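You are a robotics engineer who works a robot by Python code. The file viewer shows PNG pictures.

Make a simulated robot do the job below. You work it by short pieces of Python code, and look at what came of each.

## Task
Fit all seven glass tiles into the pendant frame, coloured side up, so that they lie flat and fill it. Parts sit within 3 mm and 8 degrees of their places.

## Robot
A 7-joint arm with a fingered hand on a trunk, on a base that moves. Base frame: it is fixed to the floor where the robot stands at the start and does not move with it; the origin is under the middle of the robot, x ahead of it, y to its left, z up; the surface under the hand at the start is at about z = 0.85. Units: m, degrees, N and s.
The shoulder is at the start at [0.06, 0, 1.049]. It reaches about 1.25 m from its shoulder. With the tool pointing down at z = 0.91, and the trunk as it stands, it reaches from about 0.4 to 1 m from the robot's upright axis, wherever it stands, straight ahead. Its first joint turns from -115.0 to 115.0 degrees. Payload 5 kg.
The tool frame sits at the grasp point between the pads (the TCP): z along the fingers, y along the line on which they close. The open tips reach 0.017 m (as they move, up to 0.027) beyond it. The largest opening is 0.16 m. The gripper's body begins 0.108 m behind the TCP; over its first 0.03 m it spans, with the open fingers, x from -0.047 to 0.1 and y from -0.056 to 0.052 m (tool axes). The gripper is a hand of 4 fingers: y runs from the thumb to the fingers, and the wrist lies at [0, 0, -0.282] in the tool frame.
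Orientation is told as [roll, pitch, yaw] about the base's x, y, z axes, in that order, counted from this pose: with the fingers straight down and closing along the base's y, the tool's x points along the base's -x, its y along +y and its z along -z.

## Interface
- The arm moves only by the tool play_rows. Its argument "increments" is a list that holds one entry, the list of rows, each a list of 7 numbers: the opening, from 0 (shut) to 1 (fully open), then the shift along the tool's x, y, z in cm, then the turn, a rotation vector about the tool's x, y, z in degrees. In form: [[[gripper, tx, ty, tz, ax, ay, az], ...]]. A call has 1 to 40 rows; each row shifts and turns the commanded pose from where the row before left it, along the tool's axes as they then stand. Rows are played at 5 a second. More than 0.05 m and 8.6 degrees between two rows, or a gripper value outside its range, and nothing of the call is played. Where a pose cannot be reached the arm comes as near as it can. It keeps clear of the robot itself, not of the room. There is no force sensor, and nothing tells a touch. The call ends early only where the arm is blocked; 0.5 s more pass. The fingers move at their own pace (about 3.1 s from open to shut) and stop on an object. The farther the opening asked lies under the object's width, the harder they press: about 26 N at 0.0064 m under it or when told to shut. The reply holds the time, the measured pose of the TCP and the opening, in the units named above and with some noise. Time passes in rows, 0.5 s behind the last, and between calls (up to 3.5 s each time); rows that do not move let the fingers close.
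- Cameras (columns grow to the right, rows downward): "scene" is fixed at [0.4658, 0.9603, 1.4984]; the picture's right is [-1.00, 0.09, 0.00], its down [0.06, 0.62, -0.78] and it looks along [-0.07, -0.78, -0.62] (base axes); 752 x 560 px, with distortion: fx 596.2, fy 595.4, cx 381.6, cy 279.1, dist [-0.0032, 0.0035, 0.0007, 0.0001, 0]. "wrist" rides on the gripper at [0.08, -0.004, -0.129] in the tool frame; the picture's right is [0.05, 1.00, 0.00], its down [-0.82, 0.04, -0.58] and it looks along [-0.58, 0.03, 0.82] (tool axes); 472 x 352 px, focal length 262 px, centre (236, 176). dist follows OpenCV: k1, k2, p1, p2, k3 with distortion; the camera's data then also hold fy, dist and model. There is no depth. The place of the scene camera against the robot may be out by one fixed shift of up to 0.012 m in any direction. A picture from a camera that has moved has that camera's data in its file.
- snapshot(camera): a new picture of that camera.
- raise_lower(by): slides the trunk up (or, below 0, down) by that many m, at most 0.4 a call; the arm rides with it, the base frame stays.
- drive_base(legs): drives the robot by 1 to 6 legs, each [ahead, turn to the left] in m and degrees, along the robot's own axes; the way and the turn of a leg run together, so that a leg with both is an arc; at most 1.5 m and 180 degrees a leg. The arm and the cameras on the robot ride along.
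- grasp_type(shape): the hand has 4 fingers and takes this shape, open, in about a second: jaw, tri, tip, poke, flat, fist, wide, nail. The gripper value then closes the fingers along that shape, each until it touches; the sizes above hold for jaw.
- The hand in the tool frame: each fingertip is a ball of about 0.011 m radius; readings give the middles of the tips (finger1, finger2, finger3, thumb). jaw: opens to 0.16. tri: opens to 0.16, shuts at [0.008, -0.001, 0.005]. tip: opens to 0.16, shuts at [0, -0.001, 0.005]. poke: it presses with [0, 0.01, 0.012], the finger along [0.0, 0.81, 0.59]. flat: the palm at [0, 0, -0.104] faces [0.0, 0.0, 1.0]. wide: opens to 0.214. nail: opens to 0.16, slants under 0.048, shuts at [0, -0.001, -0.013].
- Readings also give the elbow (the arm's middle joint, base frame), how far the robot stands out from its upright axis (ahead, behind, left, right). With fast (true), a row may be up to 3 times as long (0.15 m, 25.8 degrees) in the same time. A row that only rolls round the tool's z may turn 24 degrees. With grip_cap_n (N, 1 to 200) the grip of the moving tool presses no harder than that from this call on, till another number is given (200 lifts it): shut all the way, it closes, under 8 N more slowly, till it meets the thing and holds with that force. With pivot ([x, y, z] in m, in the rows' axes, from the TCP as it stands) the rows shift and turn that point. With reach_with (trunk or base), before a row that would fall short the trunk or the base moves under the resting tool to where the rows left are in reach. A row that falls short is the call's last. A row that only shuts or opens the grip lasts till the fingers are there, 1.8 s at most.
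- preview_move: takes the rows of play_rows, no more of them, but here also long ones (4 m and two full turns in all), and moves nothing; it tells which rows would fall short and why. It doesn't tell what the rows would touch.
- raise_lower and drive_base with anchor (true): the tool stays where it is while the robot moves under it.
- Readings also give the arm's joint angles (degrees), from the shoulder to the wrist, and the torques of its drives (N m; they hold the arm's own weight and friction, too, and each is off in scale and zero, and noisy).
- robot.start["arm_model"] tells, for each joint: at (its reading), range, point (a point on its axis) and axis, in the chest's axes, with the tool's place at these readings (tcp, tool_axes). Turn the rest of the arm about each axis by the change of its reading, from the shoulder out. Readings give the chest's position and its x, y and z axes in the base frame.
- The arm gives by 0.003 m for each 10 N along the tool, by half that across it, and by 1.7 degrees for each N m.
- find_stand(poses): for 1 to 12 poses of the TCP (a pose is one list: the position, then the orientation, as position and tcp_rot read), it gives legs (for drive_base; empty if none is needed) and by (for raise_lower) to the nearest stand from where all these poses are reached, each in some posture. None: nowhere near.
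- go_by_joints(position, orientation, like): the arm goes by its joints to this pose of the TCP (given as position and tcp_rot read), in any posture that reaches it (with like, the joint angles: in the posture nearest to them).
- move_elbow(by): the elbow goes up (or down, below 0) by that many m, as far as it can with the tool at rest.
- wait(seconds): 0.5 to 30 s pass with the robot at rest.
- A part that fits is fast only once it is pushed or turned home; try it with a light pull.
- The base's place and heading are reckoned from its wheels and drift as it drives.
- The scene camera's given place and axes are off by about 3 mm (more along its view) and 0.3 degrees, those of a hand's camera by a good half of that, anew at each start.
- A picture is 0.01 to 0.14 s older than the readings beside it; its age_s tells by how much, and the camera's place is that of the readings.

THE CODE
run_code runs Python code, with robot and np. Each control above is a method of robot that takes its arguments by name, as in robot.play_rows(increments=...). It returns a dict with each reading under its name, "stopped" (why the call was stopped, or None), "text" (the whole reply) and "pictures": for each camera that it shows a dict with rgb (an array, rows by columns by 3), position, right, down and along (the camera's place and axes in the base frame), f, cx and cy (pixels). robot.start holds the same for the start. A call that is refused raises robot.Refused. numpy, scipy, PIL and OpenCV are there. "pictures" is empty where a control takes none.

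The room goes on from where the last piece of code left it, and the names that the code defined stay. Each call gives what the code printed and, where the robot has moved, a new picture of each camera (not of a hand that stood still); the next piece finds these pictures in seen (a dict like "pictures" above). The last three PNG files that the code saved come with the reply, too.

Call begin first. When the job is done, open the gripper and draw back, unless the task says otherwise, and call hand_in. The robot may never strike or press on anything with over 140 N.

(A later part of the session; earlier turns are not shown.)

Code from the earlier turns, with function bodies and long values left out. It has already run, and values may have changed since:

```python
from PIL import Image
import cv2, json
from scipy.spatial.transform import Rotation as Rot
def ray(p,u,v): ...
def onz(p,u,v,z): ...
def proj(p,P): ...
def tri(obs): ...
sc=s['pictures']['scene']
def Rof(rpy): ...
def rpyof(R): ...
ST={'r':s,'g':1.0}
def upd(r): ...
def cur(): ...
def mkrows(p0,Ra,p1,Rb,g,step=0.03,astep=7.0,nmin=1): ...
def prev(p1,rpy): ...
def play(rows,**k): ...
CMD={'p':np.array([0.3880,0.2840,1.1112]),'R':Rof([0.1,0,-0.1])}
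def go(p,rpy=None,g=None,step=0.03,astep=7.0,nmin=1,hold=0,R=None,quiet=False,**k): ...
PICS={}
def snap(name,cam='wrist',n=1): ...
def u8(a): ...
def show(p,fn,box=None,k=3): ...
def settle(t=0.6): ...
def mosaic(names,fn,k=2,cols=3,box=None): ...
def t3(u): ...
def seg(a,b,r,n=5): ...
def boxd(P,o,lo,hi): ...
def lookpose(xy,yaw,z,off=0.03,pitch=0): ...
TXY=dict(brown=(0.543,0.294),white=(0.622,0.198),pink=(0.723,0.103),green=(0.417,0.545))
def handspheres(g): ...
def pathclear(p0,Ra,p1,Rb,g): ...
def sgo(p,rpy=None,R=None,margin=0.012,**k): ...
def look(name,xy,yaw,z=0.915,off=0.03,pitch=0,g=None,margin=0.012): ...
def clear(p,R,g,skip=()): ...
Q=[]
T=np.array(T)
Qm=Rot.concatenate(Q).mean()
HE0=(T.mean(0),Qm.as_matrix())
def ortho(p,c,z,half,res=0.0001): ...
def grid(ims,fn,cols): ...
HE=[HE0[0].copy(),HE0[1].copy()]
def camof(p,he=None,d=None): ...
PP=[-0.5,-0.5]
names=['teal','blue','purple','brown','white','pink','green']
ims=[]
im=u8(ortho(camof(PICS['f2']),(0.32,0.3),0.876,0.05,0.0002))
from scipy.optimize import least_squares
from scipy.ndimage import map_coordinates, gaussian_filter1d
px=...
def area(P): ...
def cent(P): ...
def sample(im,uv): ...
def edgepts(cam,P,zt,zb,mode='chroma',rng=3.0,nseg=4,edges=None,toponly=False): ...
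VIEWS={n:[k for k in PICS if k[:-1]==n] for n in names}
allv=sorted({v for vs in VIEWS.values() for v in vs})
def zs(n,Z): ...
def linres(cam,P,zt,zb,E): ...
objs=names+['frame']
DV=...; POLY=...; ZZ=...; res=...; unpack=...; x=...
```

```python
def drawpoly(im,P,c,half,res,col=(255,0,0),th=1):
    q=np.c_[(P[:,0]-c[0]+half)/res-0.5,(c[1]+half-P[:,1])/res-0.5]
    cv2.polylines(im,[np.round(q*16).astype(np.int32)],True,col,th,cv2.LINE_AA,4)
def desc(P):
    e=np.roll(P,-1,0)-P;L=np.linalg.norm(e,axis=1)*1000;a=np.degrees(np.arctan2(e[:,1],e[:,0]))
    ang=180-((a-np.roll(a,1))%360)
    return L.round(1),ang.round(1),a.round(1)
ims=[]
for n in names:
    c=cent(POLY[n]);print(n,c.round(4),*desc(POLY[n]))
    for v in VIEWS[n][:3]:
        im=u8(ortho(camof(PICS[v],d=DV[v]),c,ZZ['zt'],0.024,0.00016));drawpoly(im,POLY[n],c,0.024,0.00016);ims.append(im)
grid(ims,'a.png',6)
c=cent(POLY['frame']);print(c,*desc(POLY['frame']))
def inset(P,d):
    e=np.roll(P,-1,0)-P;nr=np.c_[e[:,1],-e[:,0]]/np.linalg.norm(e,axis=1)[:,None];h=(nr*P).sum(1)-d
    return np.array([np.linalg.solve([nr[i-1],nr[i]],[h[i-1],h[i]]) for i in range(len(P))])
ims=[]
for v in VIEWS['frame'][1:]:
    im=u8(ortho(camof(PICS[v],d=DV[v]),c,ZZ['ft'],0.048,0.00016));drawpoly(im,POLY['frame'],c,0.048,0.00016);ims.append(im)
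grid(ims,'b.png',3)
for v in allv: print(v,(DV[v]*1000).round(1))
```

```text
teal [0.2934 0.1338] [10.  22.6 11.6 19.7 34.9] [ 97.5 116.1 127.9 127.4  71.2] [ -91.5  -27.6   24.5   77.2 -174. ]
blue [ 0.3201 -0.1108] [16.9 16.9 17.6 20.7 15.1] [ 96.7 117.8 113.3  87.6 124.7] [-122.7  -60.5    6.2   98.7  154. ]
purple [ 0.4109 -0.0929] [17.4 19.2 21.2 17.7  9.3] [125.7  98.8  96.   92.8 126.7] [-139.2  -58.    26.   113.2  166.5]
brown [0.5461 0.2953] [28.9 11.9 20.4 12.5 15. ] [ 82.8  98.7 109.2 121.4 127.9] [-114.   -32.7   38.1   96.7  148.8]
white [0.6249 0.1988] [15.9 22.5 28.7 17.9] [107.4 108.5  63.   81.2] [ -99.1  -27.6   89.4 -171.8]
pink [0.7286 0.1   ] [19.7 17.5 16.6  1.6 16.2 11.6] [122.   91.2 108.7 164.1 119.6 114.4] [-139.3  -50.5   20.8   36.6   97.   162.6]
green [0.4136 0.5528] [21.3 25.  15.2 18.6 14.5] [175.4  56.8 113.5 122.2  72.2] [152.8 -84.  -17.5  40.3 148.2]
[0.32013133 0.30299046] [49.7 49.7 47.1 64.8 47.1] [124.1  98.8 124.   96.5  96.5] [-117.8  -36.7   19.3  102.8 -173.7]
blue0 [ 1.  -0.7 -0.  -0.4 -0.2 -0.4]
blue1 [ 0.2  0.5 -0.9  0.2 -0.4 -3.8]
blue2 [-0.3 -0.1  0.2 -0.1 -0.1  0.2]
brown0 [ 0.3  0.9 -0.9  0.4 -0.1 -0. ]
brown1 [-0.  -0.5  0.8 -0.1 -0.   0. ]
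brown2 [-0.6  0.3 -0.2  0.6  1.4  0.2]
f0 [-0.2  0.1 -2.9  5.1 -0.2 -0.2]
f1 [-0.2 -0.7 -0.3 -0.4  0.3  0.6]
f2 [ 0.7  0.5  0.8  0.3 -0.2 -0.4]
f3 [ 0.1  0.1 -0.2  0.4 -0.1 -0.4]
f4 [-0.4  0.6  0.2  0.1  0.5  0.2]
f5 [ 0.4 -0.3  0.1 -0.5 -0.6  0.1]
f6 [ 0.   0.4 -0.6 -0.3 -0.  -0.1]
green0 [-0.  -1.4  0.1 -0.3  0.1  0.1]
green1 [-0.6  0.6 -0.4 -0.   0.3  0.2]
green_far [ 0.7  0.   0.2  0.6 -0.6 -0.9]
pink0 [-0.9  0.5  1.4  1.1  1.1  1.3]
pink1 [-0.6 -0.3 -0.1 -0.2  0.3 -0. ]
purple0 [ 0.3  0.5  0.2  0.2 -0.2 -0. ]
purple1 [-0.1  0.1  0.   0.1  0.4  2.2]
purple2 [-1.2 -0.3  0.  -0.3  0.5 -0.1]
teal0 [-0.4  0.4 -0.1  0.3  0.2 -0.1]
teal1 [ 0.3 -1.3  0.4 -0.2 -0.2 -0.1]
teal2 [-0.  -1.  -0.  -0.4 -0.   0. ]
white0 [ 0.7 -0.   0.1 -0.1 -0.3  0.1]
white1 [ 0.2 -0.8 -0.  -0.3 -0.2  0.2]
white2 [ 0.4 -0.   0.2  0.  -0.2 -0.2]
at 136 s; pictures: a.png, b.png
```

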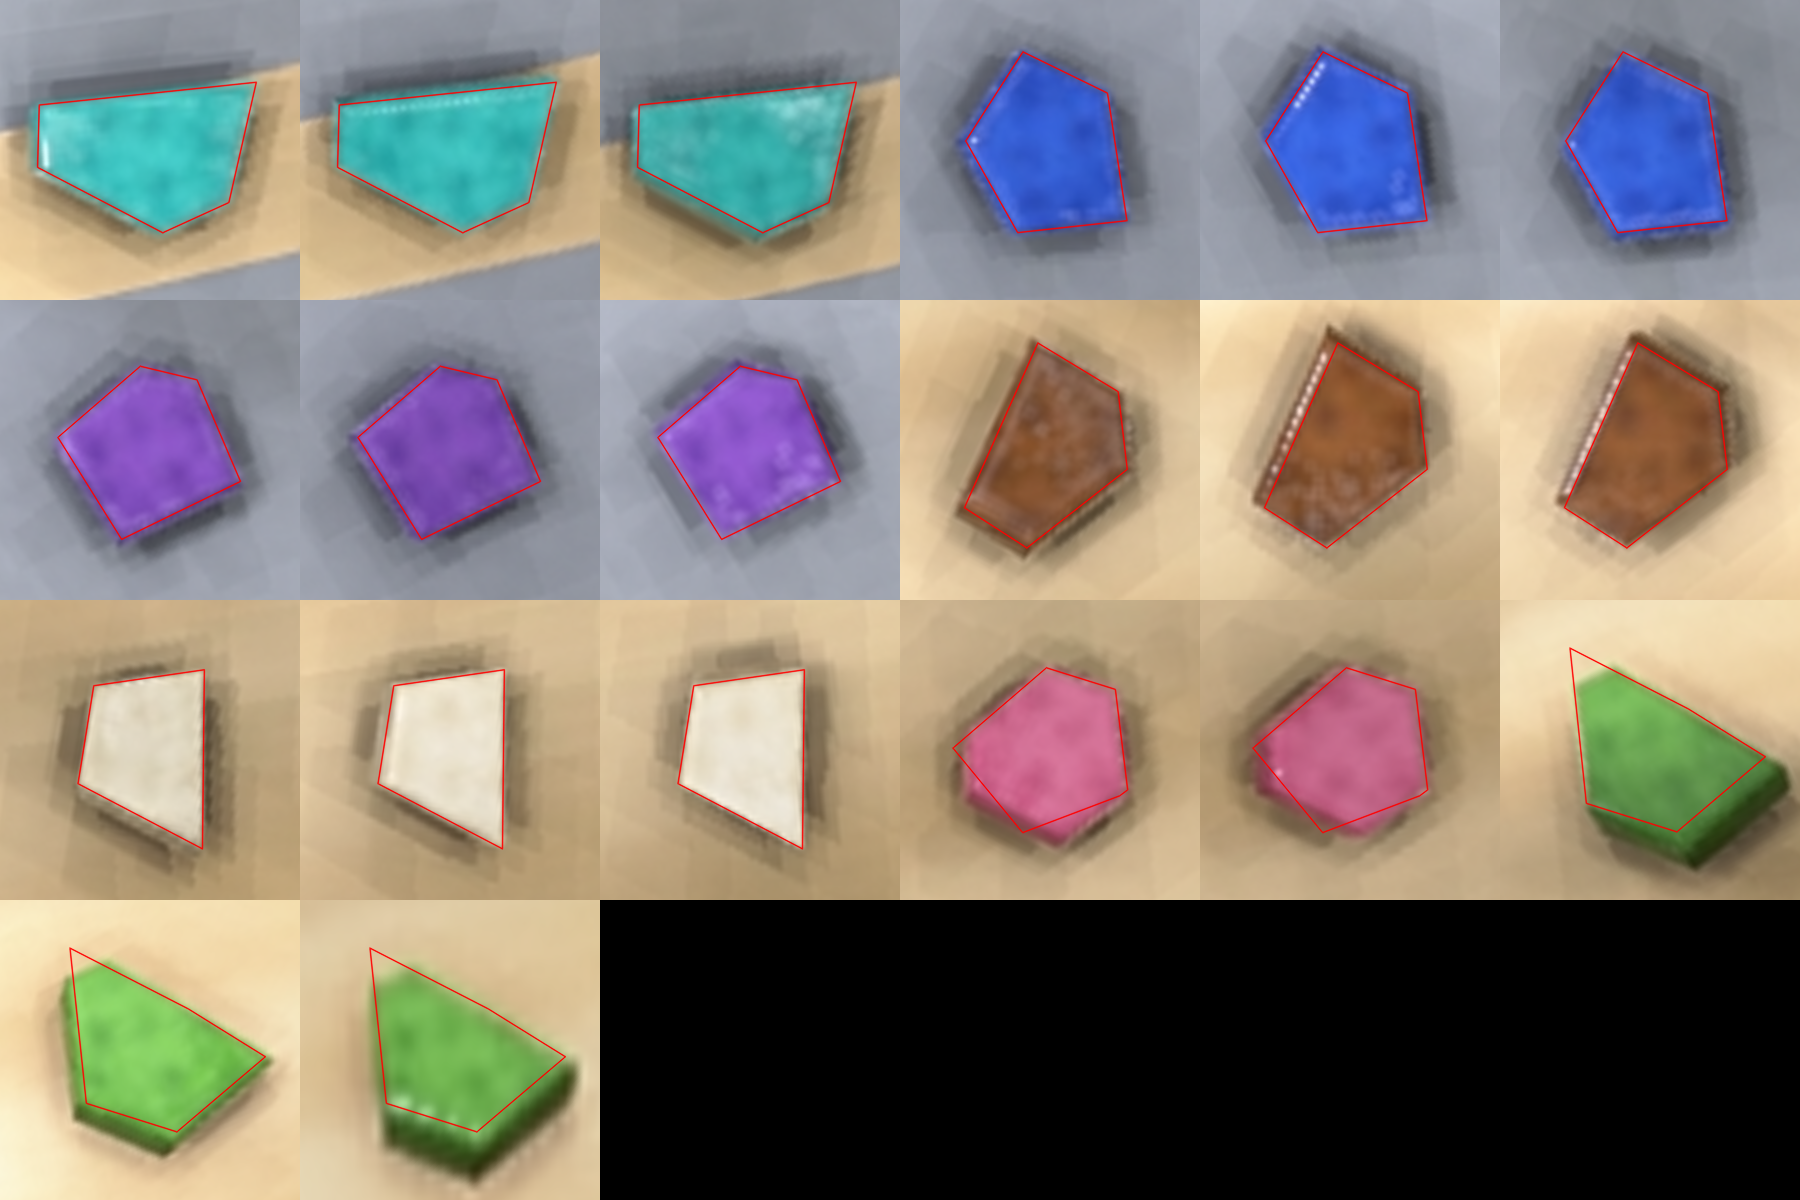

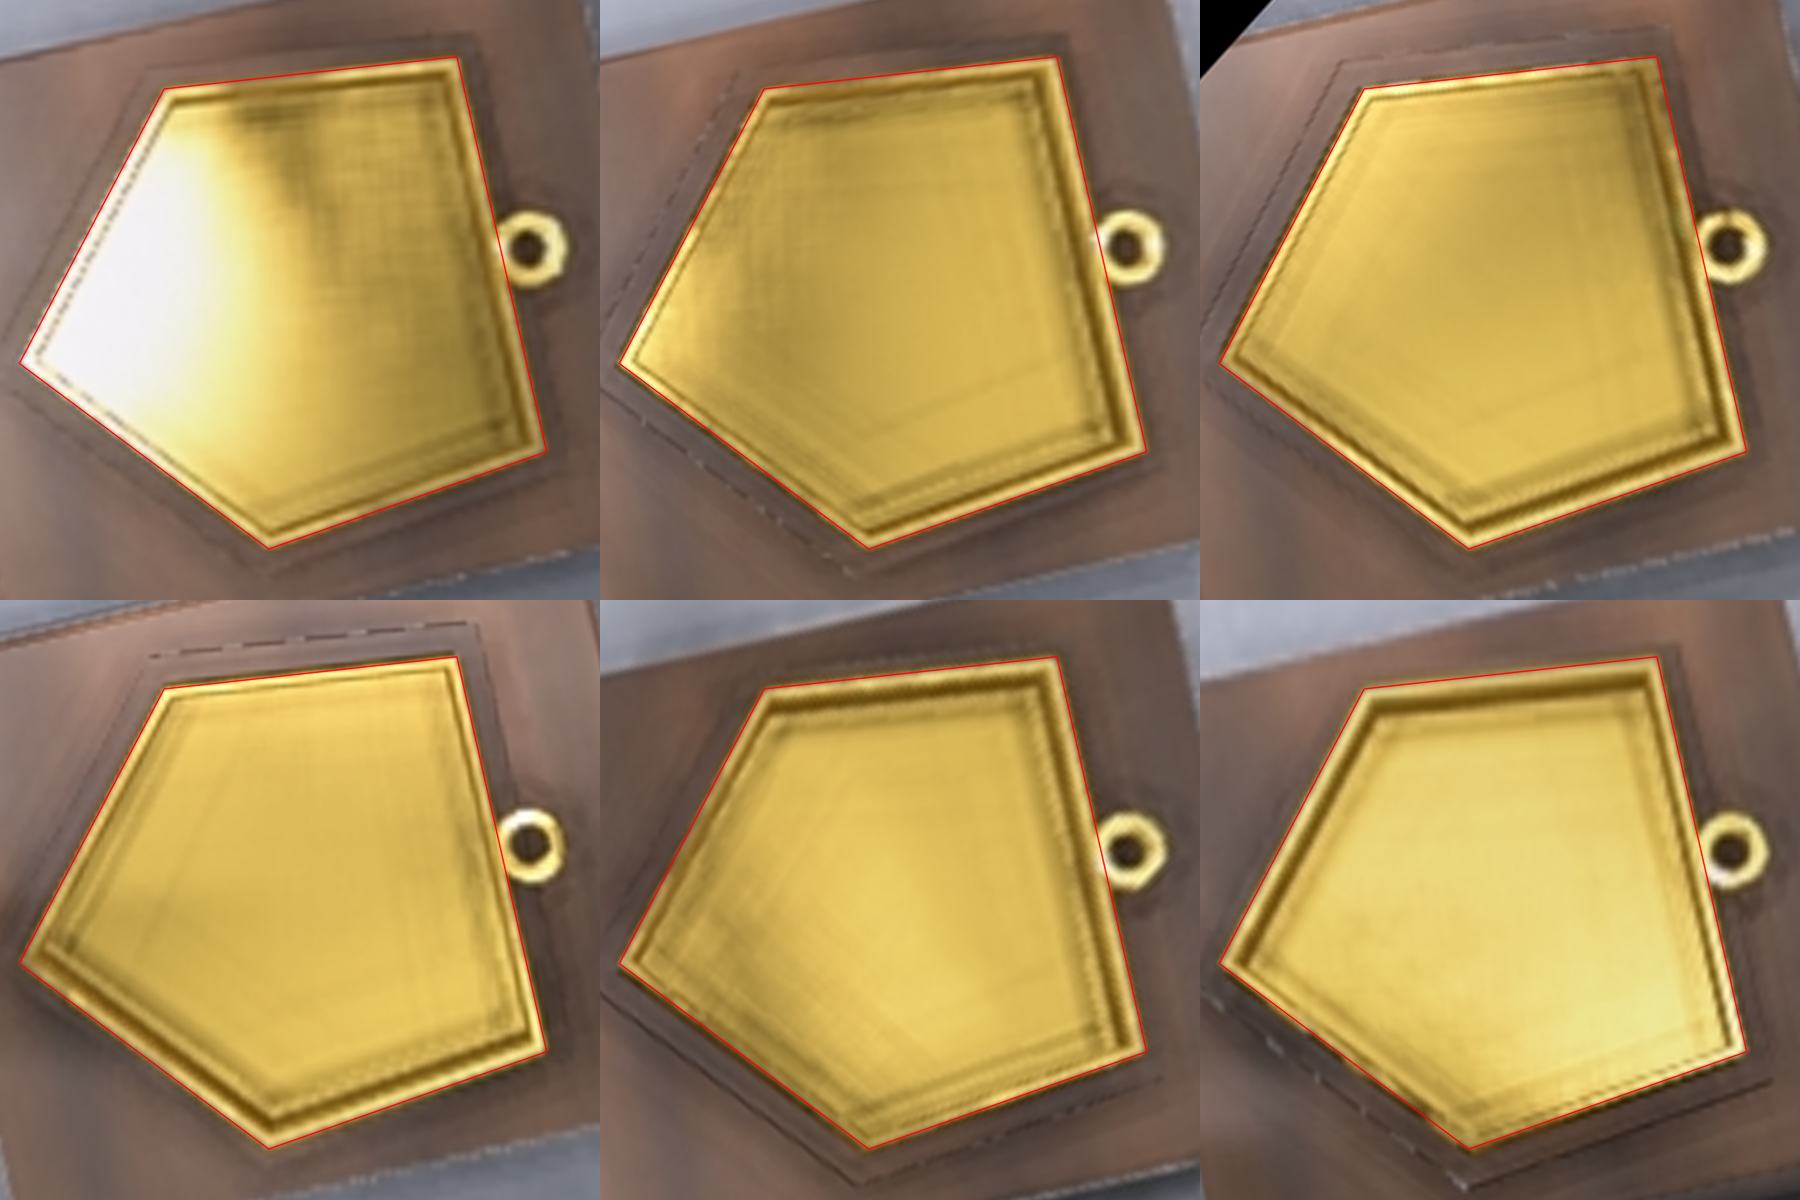

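```python
def frompx(n,pts,c): return np.array([[c[0]+(u-150)*1.6e-4,c[1]-(v-150)*1.6e-4] for u,v in pts])
cp=cent(POLY['pink']);cg=cent(POLY['green'])
POLY['pink']=frompx('pink',[(147,67),(66,135),(66,188),(158,236),(229,190),(216,89)],cp)
POLY['green']=frompx('green',[(108,63),(69,84),(82,204),(175,236),(270,158)],cg)
def edgepts2(cam,P,zt,zb,name,rng=1.5,nseg=3):
    # combined colour-gradient edge, outermost strong step
    if name=='white': return edgepts(cam,P,zt,zb,'lum',rng,nseg,toponly=True)
    if name=='frame': return edgepts(cam,P,zt,zb,lambda pr:pr[:,1]-0.5*pr[:,2],rng,8)
    md={'brown':lambda pr:-pr[:,1],'green':lambda pr:-pr[:,0],'pink':'chroma','teal':lambda pr:-pr[:,0]+0.5*pr[:,1],'blue':lambda pr:pr[:,2]-pr[:,0]*1.1,'purple':'chroma'}[name]
    return edgepts(cam,P,zt,zb,md,rng,nseg)
x=np.r_[x[:11],np.concatenate([POLY[n].ravel()*1e3 for n in objs]),np.concatenate([DV[v]*1e3 for v in allv])]
for it,rng in enumerate((2,1.5,1.5)):
    OBS={(n,v):np.array(edgepts2(camof(PICS[v],d=DV[v]),POLY[n],*zs(n,ZZ),n,rng)) for n in objs for v in VIEWS[n]}
    x0=x.copy();npoly=sum(POLY[n].size for n in objs)
    sol=least_squares(lambda x:np.r_[res(x),(x-x0)[11:11+npoly]/1.0],x,loss='soft_l1',max_nfev=15);x=sol.x
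    he,ZZ,POLY,DV=unpack(x);HE[:]=he
    print(it,x[:6].round(2),{k:round(float(v),4) for k,v in ZZ.items()},np.median(np.abs(sol.fun))*0.3)
ims=[]
for n in names:
    c=cent(POLY[n]);print(n,c.round(4),round(area(POLY[n])*1e6),*desc(POLY[n]))
    for v in VIEWS[n][:3]:
        im=u8(ortho(camof(PICS[v],d=DV[v]),c,ZZ['zt'],0.024,0.00016));drawpoly(im,POLY[n],c,0.024,0.00016);ims.append(im)
grid(ims,'a.png',6)
FI=inset(POLY['frame'],0.002);print(desc(FI),area(FI)*1e6,sum(area(POLY[n]) for n in names)*1e6)
```

```text
0 [ 0.61 -0.95 -0.13 -1.1  -2.09  1.74] {'zt': 0.8559, 'zb': 0.8503, 'ft': 0.8776, 'fb': 0.8769, 'mat': 0.0002} 0.07481576713118211
1 [ 0.59 -0.95 -0.05 -1.07 -2.14  2.  ] {'zt': 0.856, 'zb': 0.8502, 'ft': 0.8776, 'fb': 0.8769, 'mat': 0.0002} 0.07287910762192773
2 [ 0.58 -0.94 -0.05 -1.05 -2.2   2.06] {'zt': 0.856, 'zb': 0.8502, 'ft': 0.8776, 'fb': 0.8769, 'mat': 0.0002} 0.07320333647609406
teal [0.2933 0.1337] 568 [ 9.8 22.6 11.1 19.7 34.5] [ 97.1 116.7 127.  128.2  70.9] [ -90.9  -27.5   25.4   77.2 -173.7]
blue [ 0.3202 -0.1108] 498 [16.8 16.8 17.4 20.3 15. ] [ 96.  117.9 113.   87.7 125.3] [-122.8  -60.7    6.4   98.6  153.3]
purple [ 0.411 -0.093] 475 [17.4 19.2 21.  17.6  9.2] [125.3  98.8  96.   92.8 127.2] [-139.2  -58.    26.   113.2  166. ]
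brown [0.5462 0.2952] 505 [28.8 12.1 20.2 12.6 15.6] [ 84.4  97.9 110.3 123.6 123.8] [-114.1  -32.    37.7   94.1  150.3]
white [0.6249 0.1988] 419 [15.9 22.3 28.6 17.7] [107.6 108.3  62.9  81.1] [ -99.3  -27.6   89.5 -171.6]
pink [0.7289 0.0999] 465 [16.2  8.3 17.  11.9 16.1 11.5] [121.8 127.9 119.5 116.9 119.2 114.6] [-139.4  -87.4  -26.9   36.2   97.   162.4]
green [0.4146 0.5519] 559 [ 6.9 20.1 16.4 20.7 31.1] [121.2 111.6 119.6 115.3  72.3] [-151.7  -83.4  -22.9   41.8  149.5]
(array([46.8, 46.9, 44.2, 61.1, 44.2]), array([124.1,  98.9, 124. ,  96.5,  96.5]), array([-117.8,  -36.7,   19.3,  102.8, -173.8])) 3987.7756681059377 3490.270484631132
at 136 s; pictures: a.png
```

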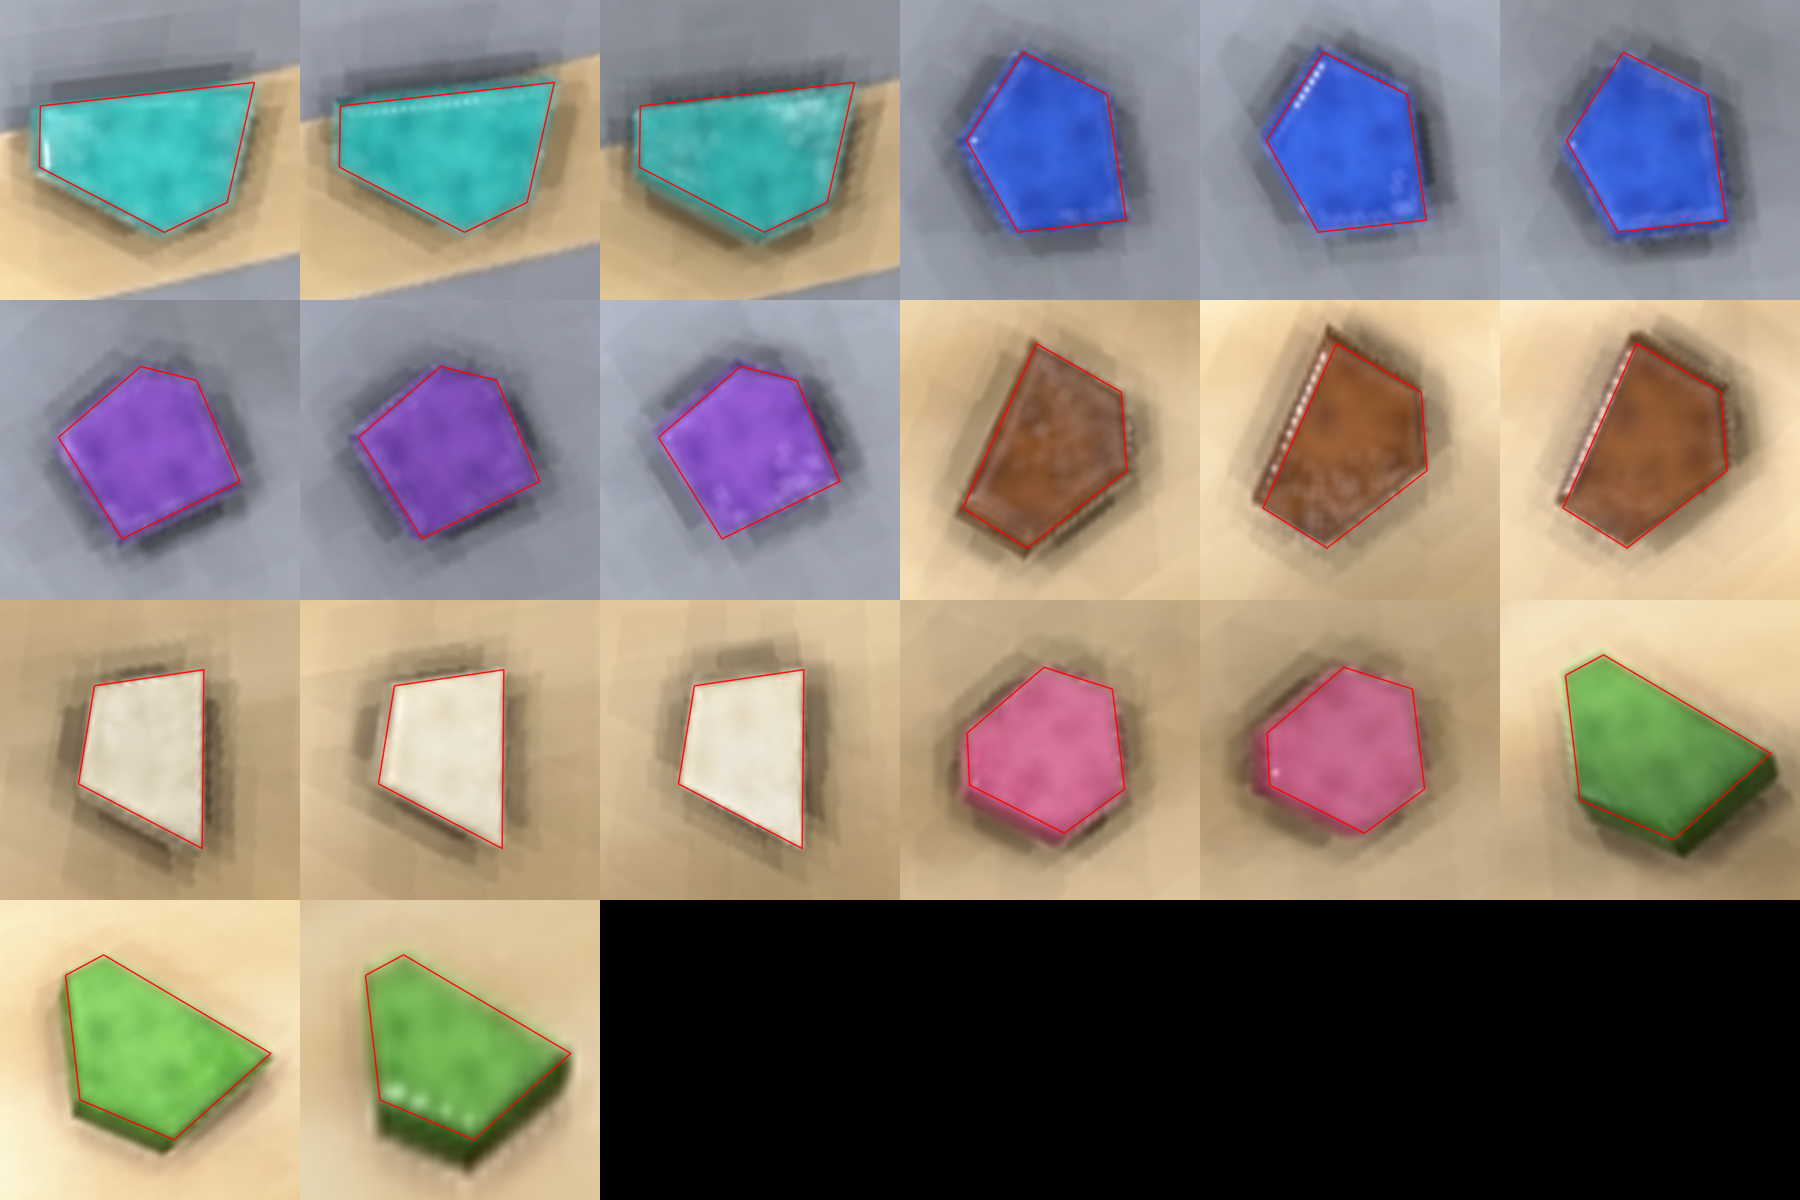

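```python
def rot2(a): c,s_=np.cos(a),np.sin(a);return np.array([[c,-s_],[s_,c]])
def rigid(A,B):
    a,b=A.mean(0),B.mean(0);H=(A-a).T@(B-b);t=np.arctan2(H[0,1]-H[1,0],H[0,0]+H[1,1]);return t,b-rot2(t)@a
# rim points R0..R5 : between teal|white, white|purple, purple|blue, blue|brown, brown|green, green|teal ; inner I0..I5 likewise
rimedge=[3,3,4,0,1,2]
def cells(t,I,F):
    Rm=[F[e]+(F[(e+1)%5]-F[e])*t[k] for k,e in enumerate(rimedge)]
    return dict(teal=np.array([F[3],Rm[0],I[0],I[5],Rm[5]]),white=np.array([I[1],I[0],Rm[0],Rm[1]]),
      purple=np.array([I[1],Rm[1],F[4],Rm[2],I[2]]),blue=np.array([Rm[3],I[3],I[2],Rm[2],F[0]]),
      brown=np.array([Rm[3],F[1],Rm[4],I[4],I[3]]),green=np.array([F[2],Rm[5],I[5],I[4],Rm[4]]),
      pink=np.array([I[0],I[1],I[2],I[3],I[4],I[5]]))
FC=cent(FI)
t0=np.array([0.18,0.66,0.5,0.35,0.28,0.18]);I0=np.array([FC+0.4*(FI[e]+(FI[(e+1)%5]-FI[e])*t0[k]-FC) for k,e in enumerate(rimedge)])
def lres(y,full=False):
    C=cells(y[:6],y[6:18].reshape(6,2)*1e-3,FI);r=[];out={}
    for j,n in enumerate(names):
        Q=inset(C[n],y[18+j]*1e-3);a,t=rigid(POLY[n],Q);r.append(((POLY[n]@rot2(a).T+t-Q)*1e3).ravel());out[n]=(a,t,Q)
    return (C,out) if full else np.concatenate(r)
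sol=least_squares(lres,np.r_[t0,I0.ravel()*1e3,np.full(7,0.7)]);Y=sol.x
print('rms',np.sqrt(np.mean(sol.fun**2)),np.abs(sol.fun).max(),dict(zip(names,Y[18:].round(2))))
CELL,out=lres(Y,True)
COL=dict(teal=(0,190,180),blue=(30,70,230),purple=(140,60,200),brown=(140,70,30),white=(255,255,255),pink=(240,90,150),green=(60,170,40))
im=u8(ortho(camof(PICS['f2'],d=DV['f2']),FC,ZZ['ft'],0.048,0.0001))
for n in names:
    a,t,Q=out[n];P=POLY[n]@rot2(a).T+t
    print(n,'turn',round(np.degrees(a),1),'to',cent(Q).round(4),desc(Q))
    drawpoly(im,P,FC,0.048,0.0001,COL[n],2);drawpoly(im,CELL[n],FC,0.048,0.0001,(0,0,0),1)
grid([im],'a.png',1)
```

```text
rms 0.11985546931941357 0.35920654650967165 {'teal': np.float64(0.92), 'blue': np.float64(0.74), 'purple': np.float64(0.61), 'brown': np.float64(1.18), 'white': np.float64(0.45), 'pink': np.float64(0.82), 'green': np.float64(0.71)}
teal turn -166.9 to [0.3374 0.2835] (array([ 9.8, 22.4, 11.3, 19.6, 34.5]), array([ 96.5, 117.2, 127.6, 127.2,  71.4]), array([ 102.8,  165.6, -142.1,  -89.3,   19.3]))
blue turn 88.1 to [0.3091 0.3247] (array([16.8, 16.8, 17.3, 20.7, 14.8]), array([ 96.6, 118.6, 112.6,  88.1, 124.1]), array([ -34.4,   26.9,   94.4, -173.8, -117.8]))
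purple turn 160.6 to [0.3342 0.3271] (array([17.6, 19. , 21.2, 17.6,  9. ]), array([125.6,  98.2,  96.5,  91.9, 127.8]), array([  21. ,  102.8, -173.8,  -85.6,  -33.4]))
brown turn -3.7 to [0.2938 0.3019] (array([28.6, 12.4, 20.4, 12. , 15.9]), array([ 83.4,  98.9, 108.4, 124.1, 125.2]), array([-117.8,  -36.7,   34.9,   90.8,  145.6]))
white turn 13.1 to [0.3423 0.305 ] (array([16.1, 22.3, 28.6, 17.6]), array([107.1, 108.3,  62.8,  81.8]), array([ -86.1,  -14.4,  102.8, -159. ]))
pink turn -125.8 to [0.32   0.3041] (array([15.9,  8.7, 16.8, 12.3, 16.2, 11.3]), array([124. , 127.2, 119.7, 116.1, 119.1, 113.8]), array([  93.9,  146.6, -153.1,  -89.2,  -28.3,   37.9]))
green turn 173.8 to [0.3098 0.282 ] (array([ 6.7, 20.4, 16.4, 20.4, 31.3]), array([124. , 108.6, 119. , 116.8,  71.6]), array([  19.3,   90.7,  151.7, -145.1,  -36.7]))
at 136 s; pictures: a.png
```

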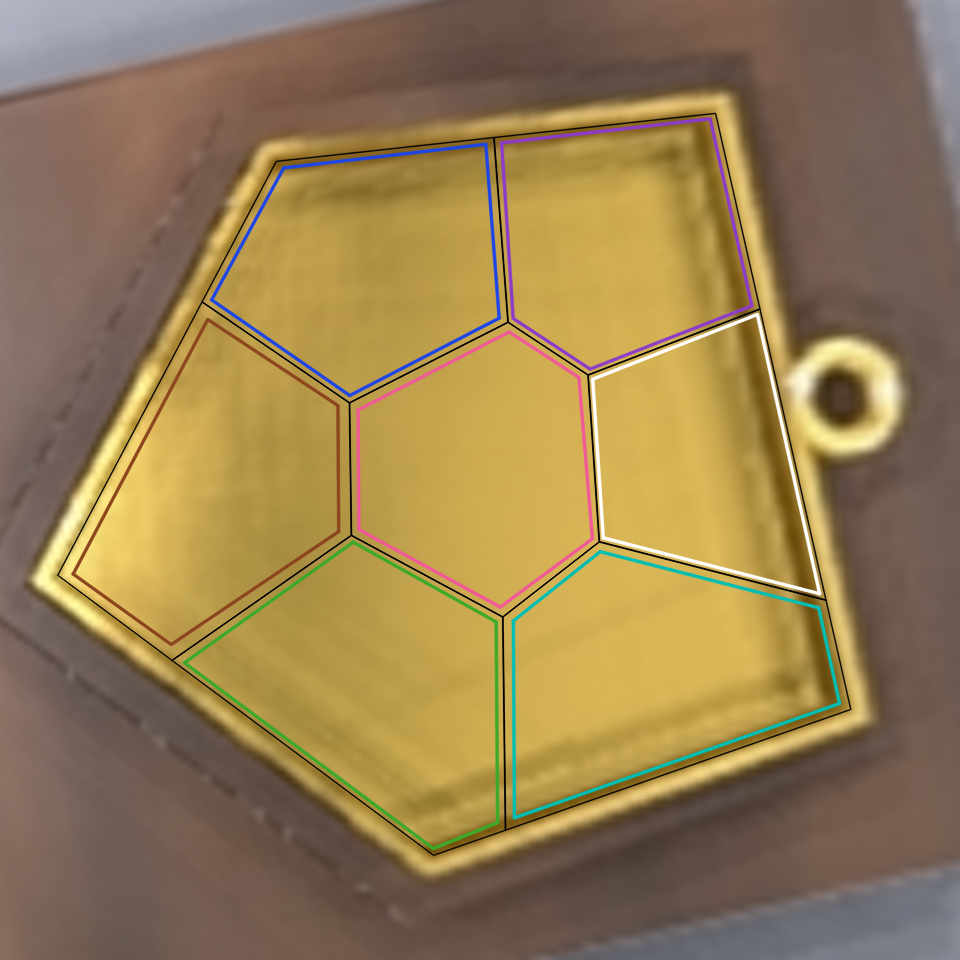

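```python
xa=np.array(sc['along']);za=np.array(sc['down']);Rn=np.stack([xa,np.cross(za,xa),za],1);Rn=Rot.from_matrix(Rn).as_matrix()
Pn=np.array(sc['position'])+0.30*xa+0.04*za
print(Pn,rpyof(Rn))
sgo([0.38,0.3,1.22],[0,0,45])
print(robot.preview_move(increments=[mkrows(CMD['p'],CMD['R'],Pn,Rn,0.15)])['text'])
print(pathclear(CMD['p'],CMD['R'],Pn,Rn,0.3))
```

```text
[0.446994 0.750936 1.28064 ] [-3.91216714e-04 -3.84172917e+01  8.48671403e+01]
at [0.3822 0.3023 1.2203] [-0.4, -0.1, 45.1] err mm [2.2 2.3 0.3] deg [-0.21 -0.35  0.1 ] w 0.0488
every row is in reach
fingertips at the last pose, as now bent (base frame): [[0.32, 0.73, 1.273], [0.413, 0.748, 1.289], [0.324, 0.777, 1.311], [0.483, 0.74, 1.292]]
(0.14399961189948152, 'wall')
at 139 s; pictures: scene, wrist
```

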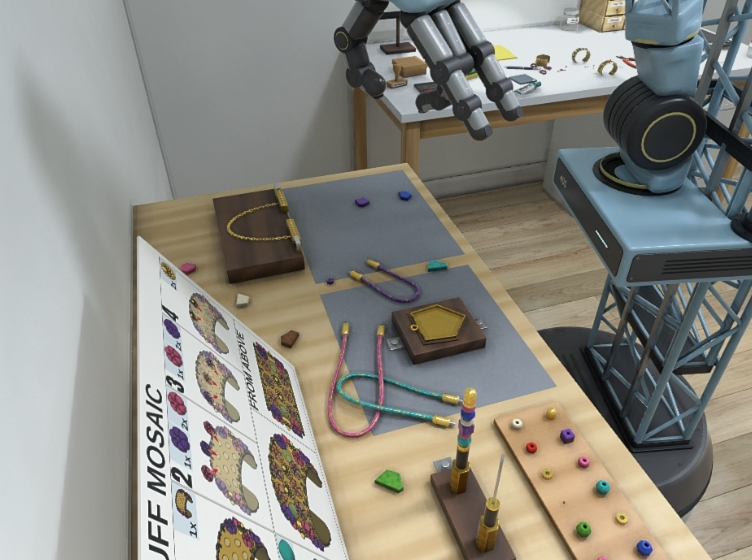

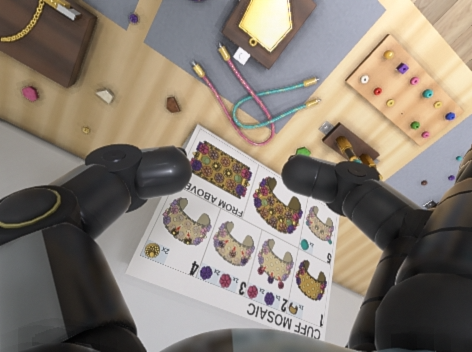

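```python
Pn=np.array(sc['position'])+0.28*xa
sgo(Pn,R=Rn,g=0.14,hold=4);settle()
p=snap('nail0','scene',n=4);u,v=proj(p,Pn)[0];u=int(u);v=int(v)
show(p,'a.png',box=(u-100,v-90,u+100,v+40),k=7)
p=snap('nailw',n=4);show(p,'b.png',box=(150,120,330,220),k=8)
print(ST['r']['fingertips'],ST['r']['width'])
```

```text
at [0.4476 0.7398 1.3257] [-0.3, -38.1, 84.9] err mm [ 1.4 -2.   1.3] deg [-0.34 -0.21 -0.15] w 0.0228
  settled err [ 1.5 -1.8  1. ] [-0.34 -0.21 -0.15] [-27.2, 42.6, 51.8, 43.8, -18.1, 68.9, -114.6] 1.0494
[[0.0299, 0.125, -0.0154], [-0.0005, 0.0226, -0.0112], [-0.0296, 0.1246, -0.015], [-0.0004, -0.0241, -0.0136]] 0.0228
at 143 s; pictures: scene, wrist, a.png, b.png
```

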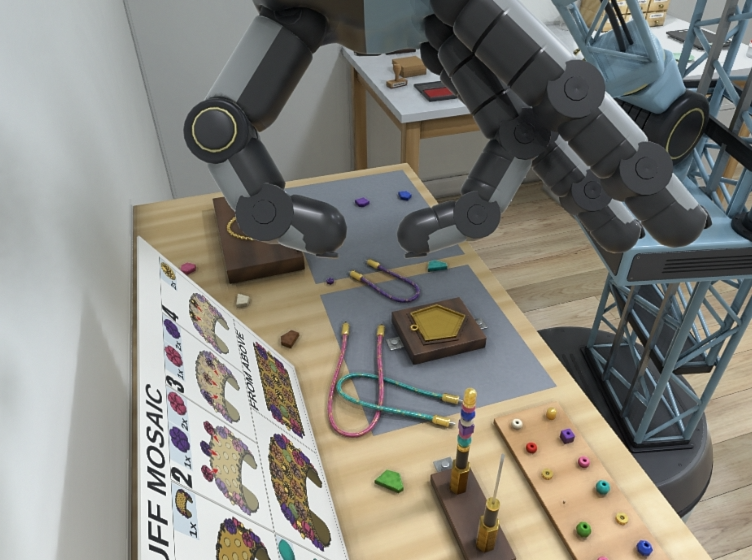

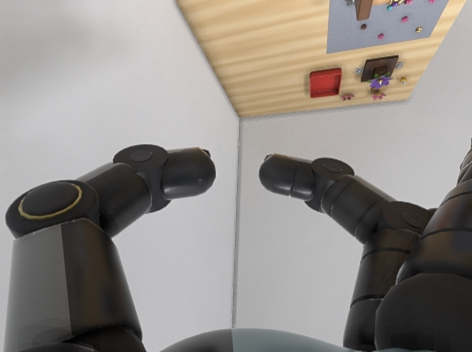

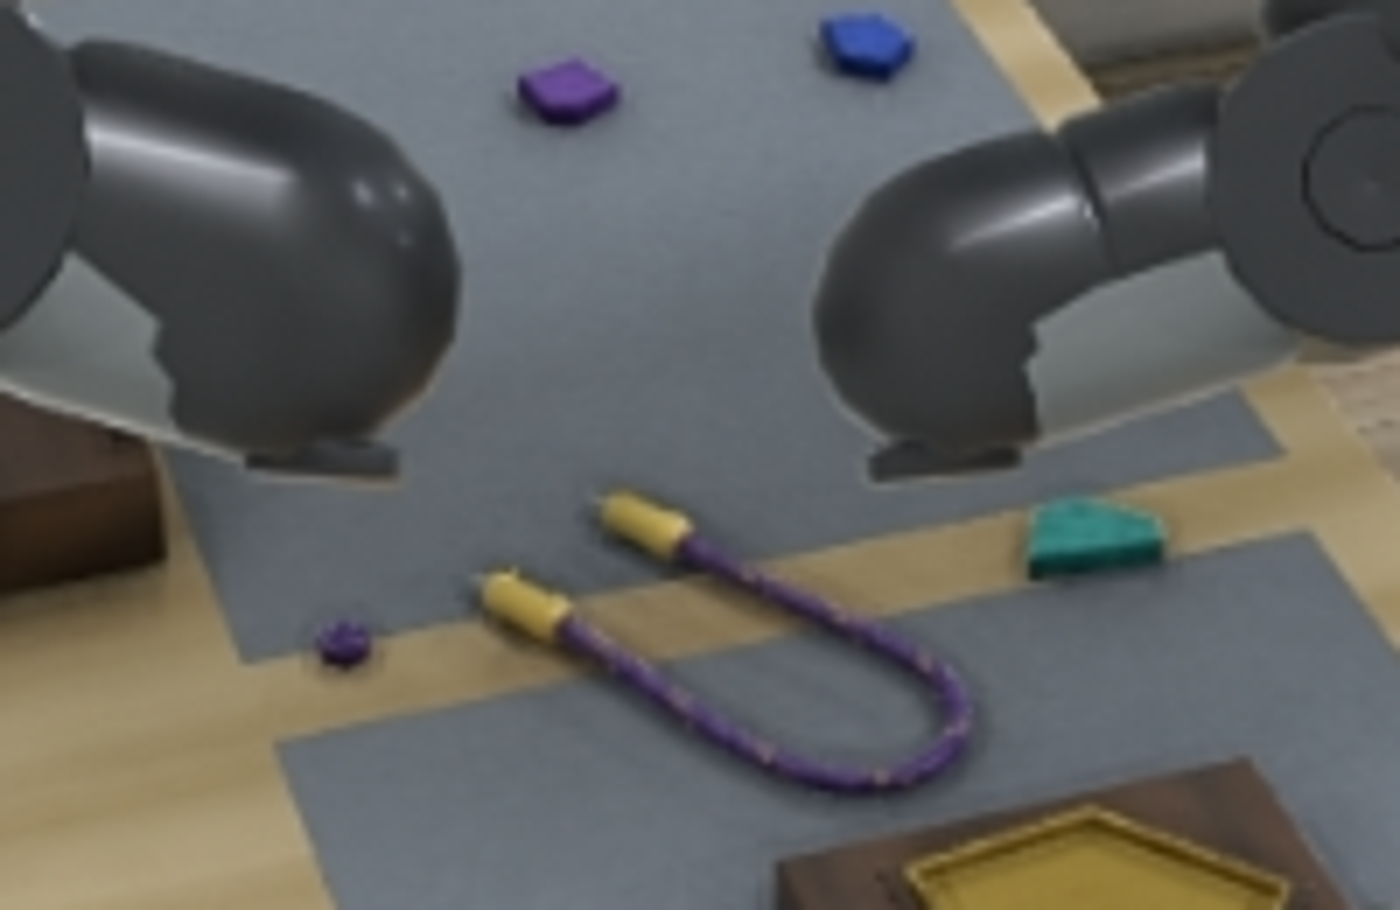

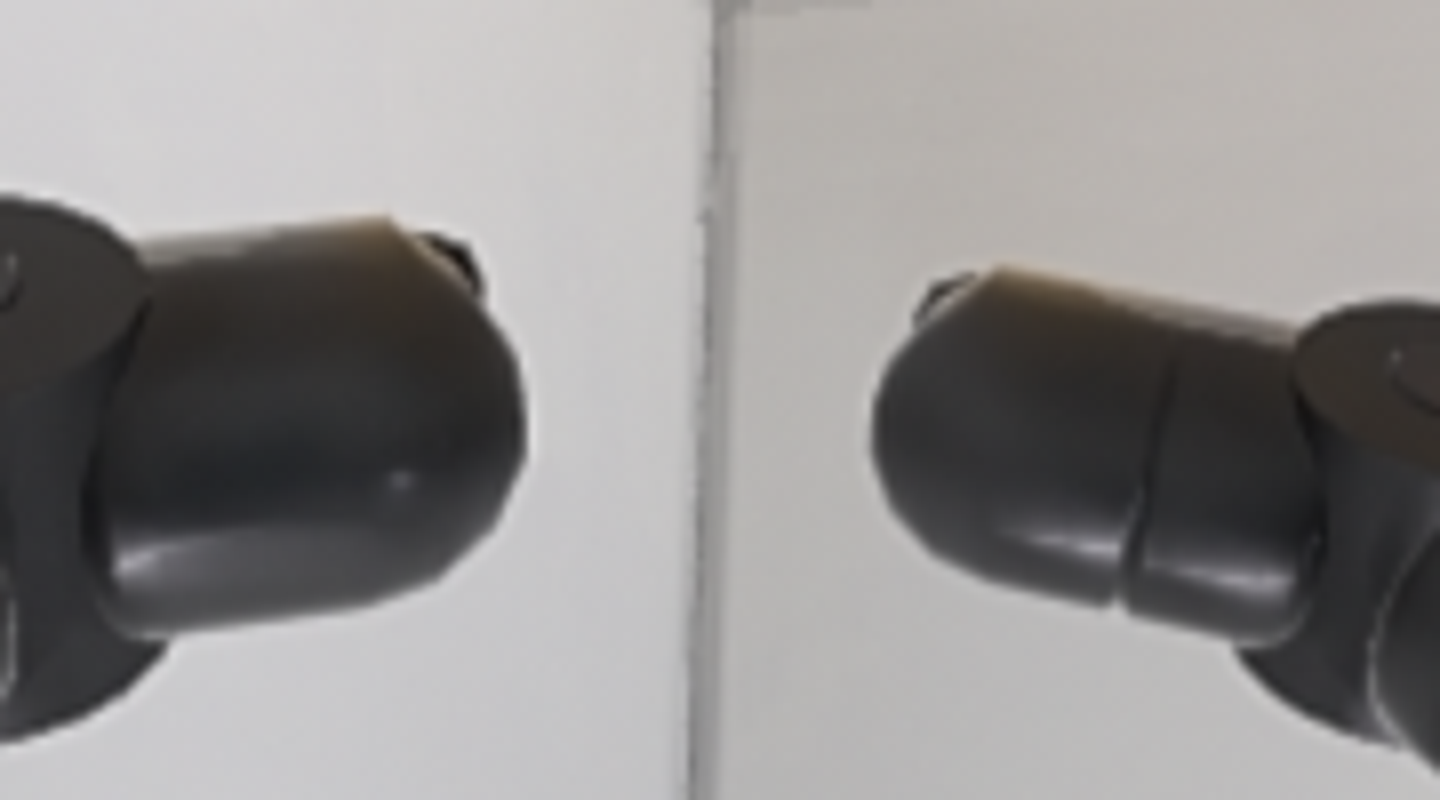

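```python
Rn2=Rn@Rot.from_euler('y',-55,degrees=True).as_matrix();print(Rn2[:,2])
t=robot.preview_move(increments=[mkrows(CMD['p'],CMD['R'],Pn,Rn2,0.14)])['text'];print(t)
if 'every row' in t:
    sgo(Pn,R=Rn2,astep=4,hold=3);settle()
    p=snap('nail1','scene',n=4);u,v=proj(p,Pn)[0];u=int(u);v=int(v)
    show(p,'a.png',box=(u-100,v-90,u+100,v+40),k=7)
```

```text
[0.08931034 0.99421858 0.05960764]
every row is in reach
fingertips at the last pose, as now bent (base frame): [[0.321, 0.741, 1.293], [0.424, 0.733, 1.324], [0.321, 0.737, 1.353], [0.469, 0.726, 1.324]]
at [0.4477 0.7418 1.3241] [-176.5, -86.7, -98.9] err mm [ 1.5  0.  -0.3] deg [-0.14 -0.19 -0.27] w 0.0228
  settled err [ 1.6  0.  -0.4] [-0.24 -0.16 -0.27] [4.6, 64.2, 92.4, 89.0, -12.4, -1.1, -142.1] 1.0494
at 148 s; pictures: scene, wrist, a.png
```

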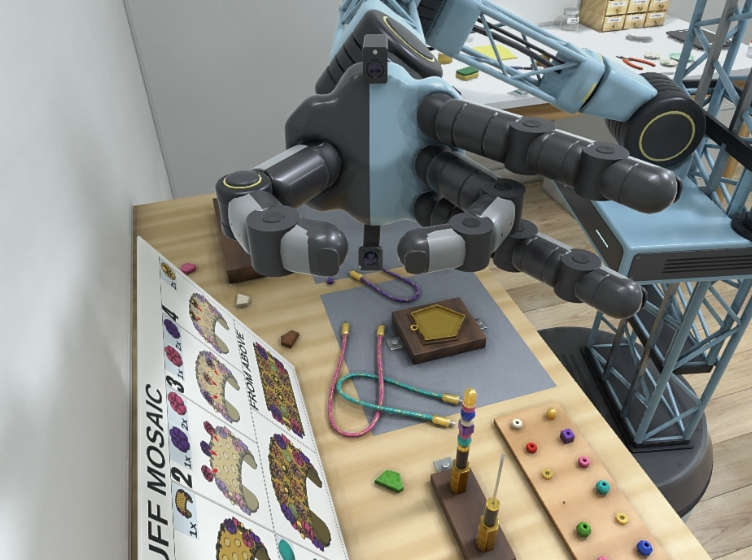

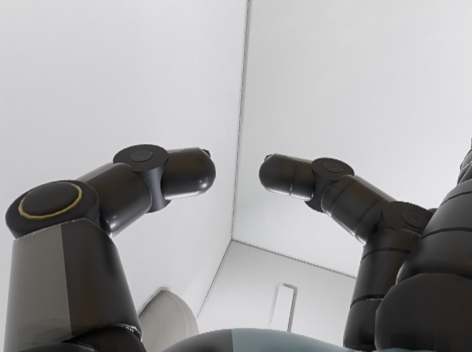

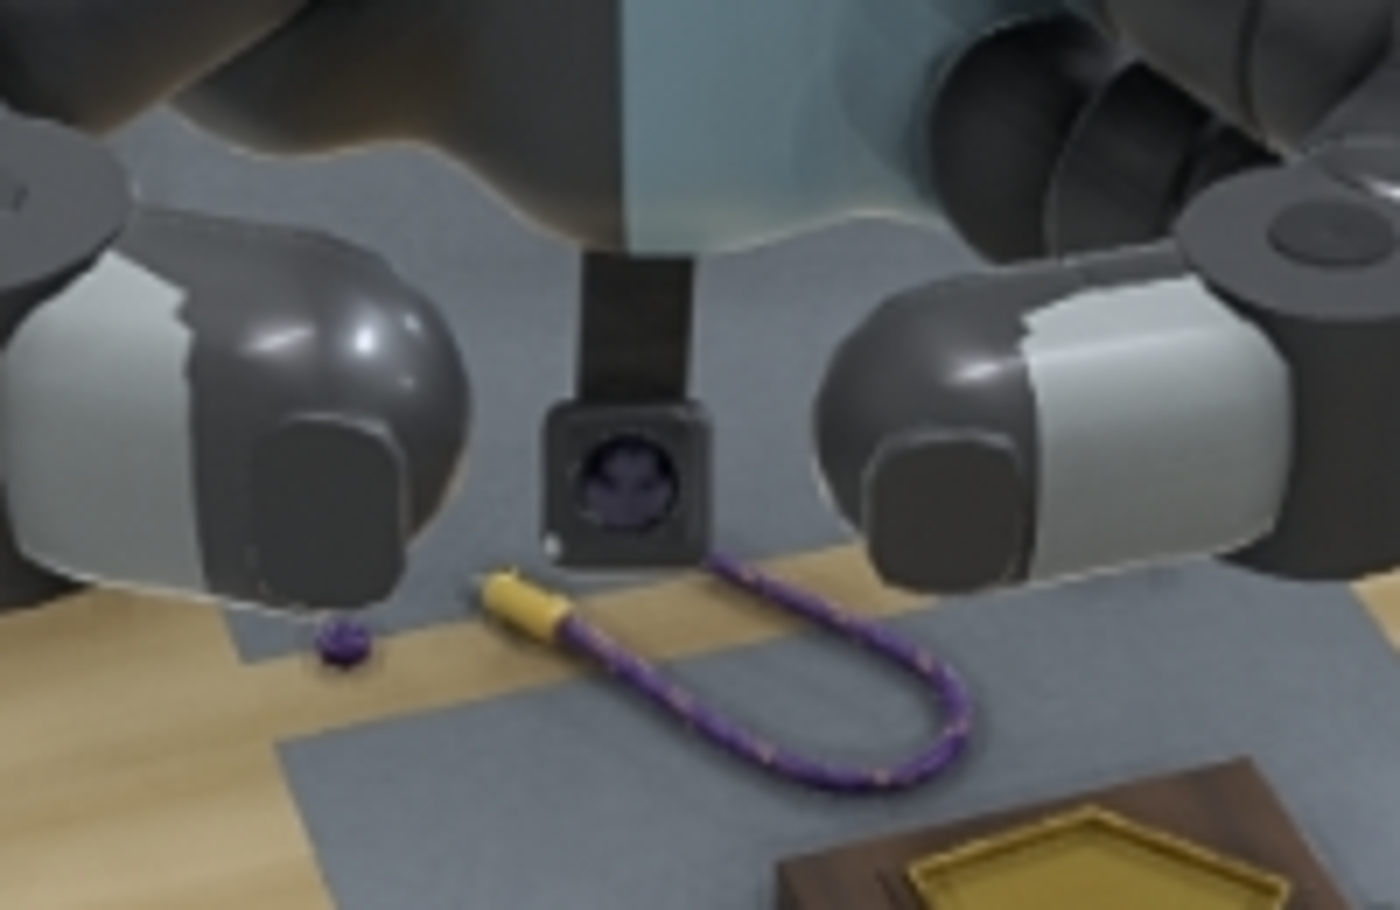

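```python
sgo(Pn,R=Rn,astep=5)
sgo([0.38,0.3,1.22],[0,0,45])
sgo([0.38,0.1,1.02],[0,0,0],g=0.2)
SH={n:inset(CELL[n],0.0006)-cent(CELL[n]) for n in names}      # shapes in frame orientation
GOAL={n:cent(CELL[n]) for n in names}
def place2(n,pose,ins=0): return (inset(SH[n],ins) if ins else SH[n])@rot2(pose[2]).T+pose[:2]
POSE={}
for n in names:
    a,t=rigid(SH[n],POLY[n]);POSE[n]=np.r_[t,a]
for n in names:
    P=place2(n,POSE[n]);print(n,POSE[n][:2].round(4),np.degrees(POSE[n][2]).round(1),desc(P)[2])
for n in ('brown','white','pink','green'):
    print(n,[(y,int(clear(np.r_[POSE[n][:2],0.853],Rof([0,0,y]),0.2)[0]*1000)) for y in range(-180,180,10) if clear(np.r_[POSE[n][:2],0.853],Rof([0,0,y]),0.2)[0]>-0.003])
```

```text
at [0.4475 0.7421 1.3245] [-0.1, -38.3, 84.6] err mm [1.3 0.3 0.1] deg [-0.12 -0.07 -0.33] w 0.0228
at [0.3796 0.304  1.2216] [-0.3, -0.3, 45.0] err mm [-0.4  4.   1.6] deg [ 0.   -0.42 -0.  ] w 0.0228
at [0.381  0.1038 1.0237] [-0.2, -0.2, -0.2] err mm [1.  3.8 3.7] deg [-0.2 -0.2 -0.2] w 0.0298
teal [0.2933 0.1338] 166.9 [ -90.3  -27.6   24.8   77.6 -173.8]
blue [ 0.3202 -0.1108] -88.1 [-122.5  -61.1    6.3   98.2  154.1]
purple [ 0.411 -0.093] -160.6 [-139.6  -57.8   25.7  113.8  166.1]
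brown [0.546  0.2952] 3.8 [-114.1  -32.9   38.7   94.6  149.3]
white [0.6249 0.1988] -13.1 [ -99.2  -27.5   89.7 -172.1]
pink [0.7289 0.0998] 125.8 [-140.4  -87.6  -27.3   36.6   97.4  163.7]
green [0.4147 0.5519] -173.8 [-154.5  -83.1  -22.1   41.1  149.5]
brown [(-170, -2), (-160, 5), (-150, 3), (-110, 2), (-100, 15), (-90, 25), (-80, 19), (-70, 1), (30, 3), (40, 22), (50, 22), (60, 24), (70, 24), (80, 18), (90, 17), (100, 22), (110, 17), (120, 17), (130, 10), (140, 0)]
white [(-130, 6), (-120, 15), (-110, 25), (-100, 31), (-90, 29), (-80, 31), (-70, 30), (-60, 23), (-50, 14), (-40, 5), (-30, -1), (50, 6), (60, 15), (70, 25), (80, 33), (90, 38), (100, 19), (110, -1)]
pink [(-10, 1), (0, 12), (10, 10), (20, 11), (30, 13), (40, 8)]
green [(-170, -2), (-160, 0), (130, -2), (140, 1)]
at 157 s; pictures: scene, wrist
```

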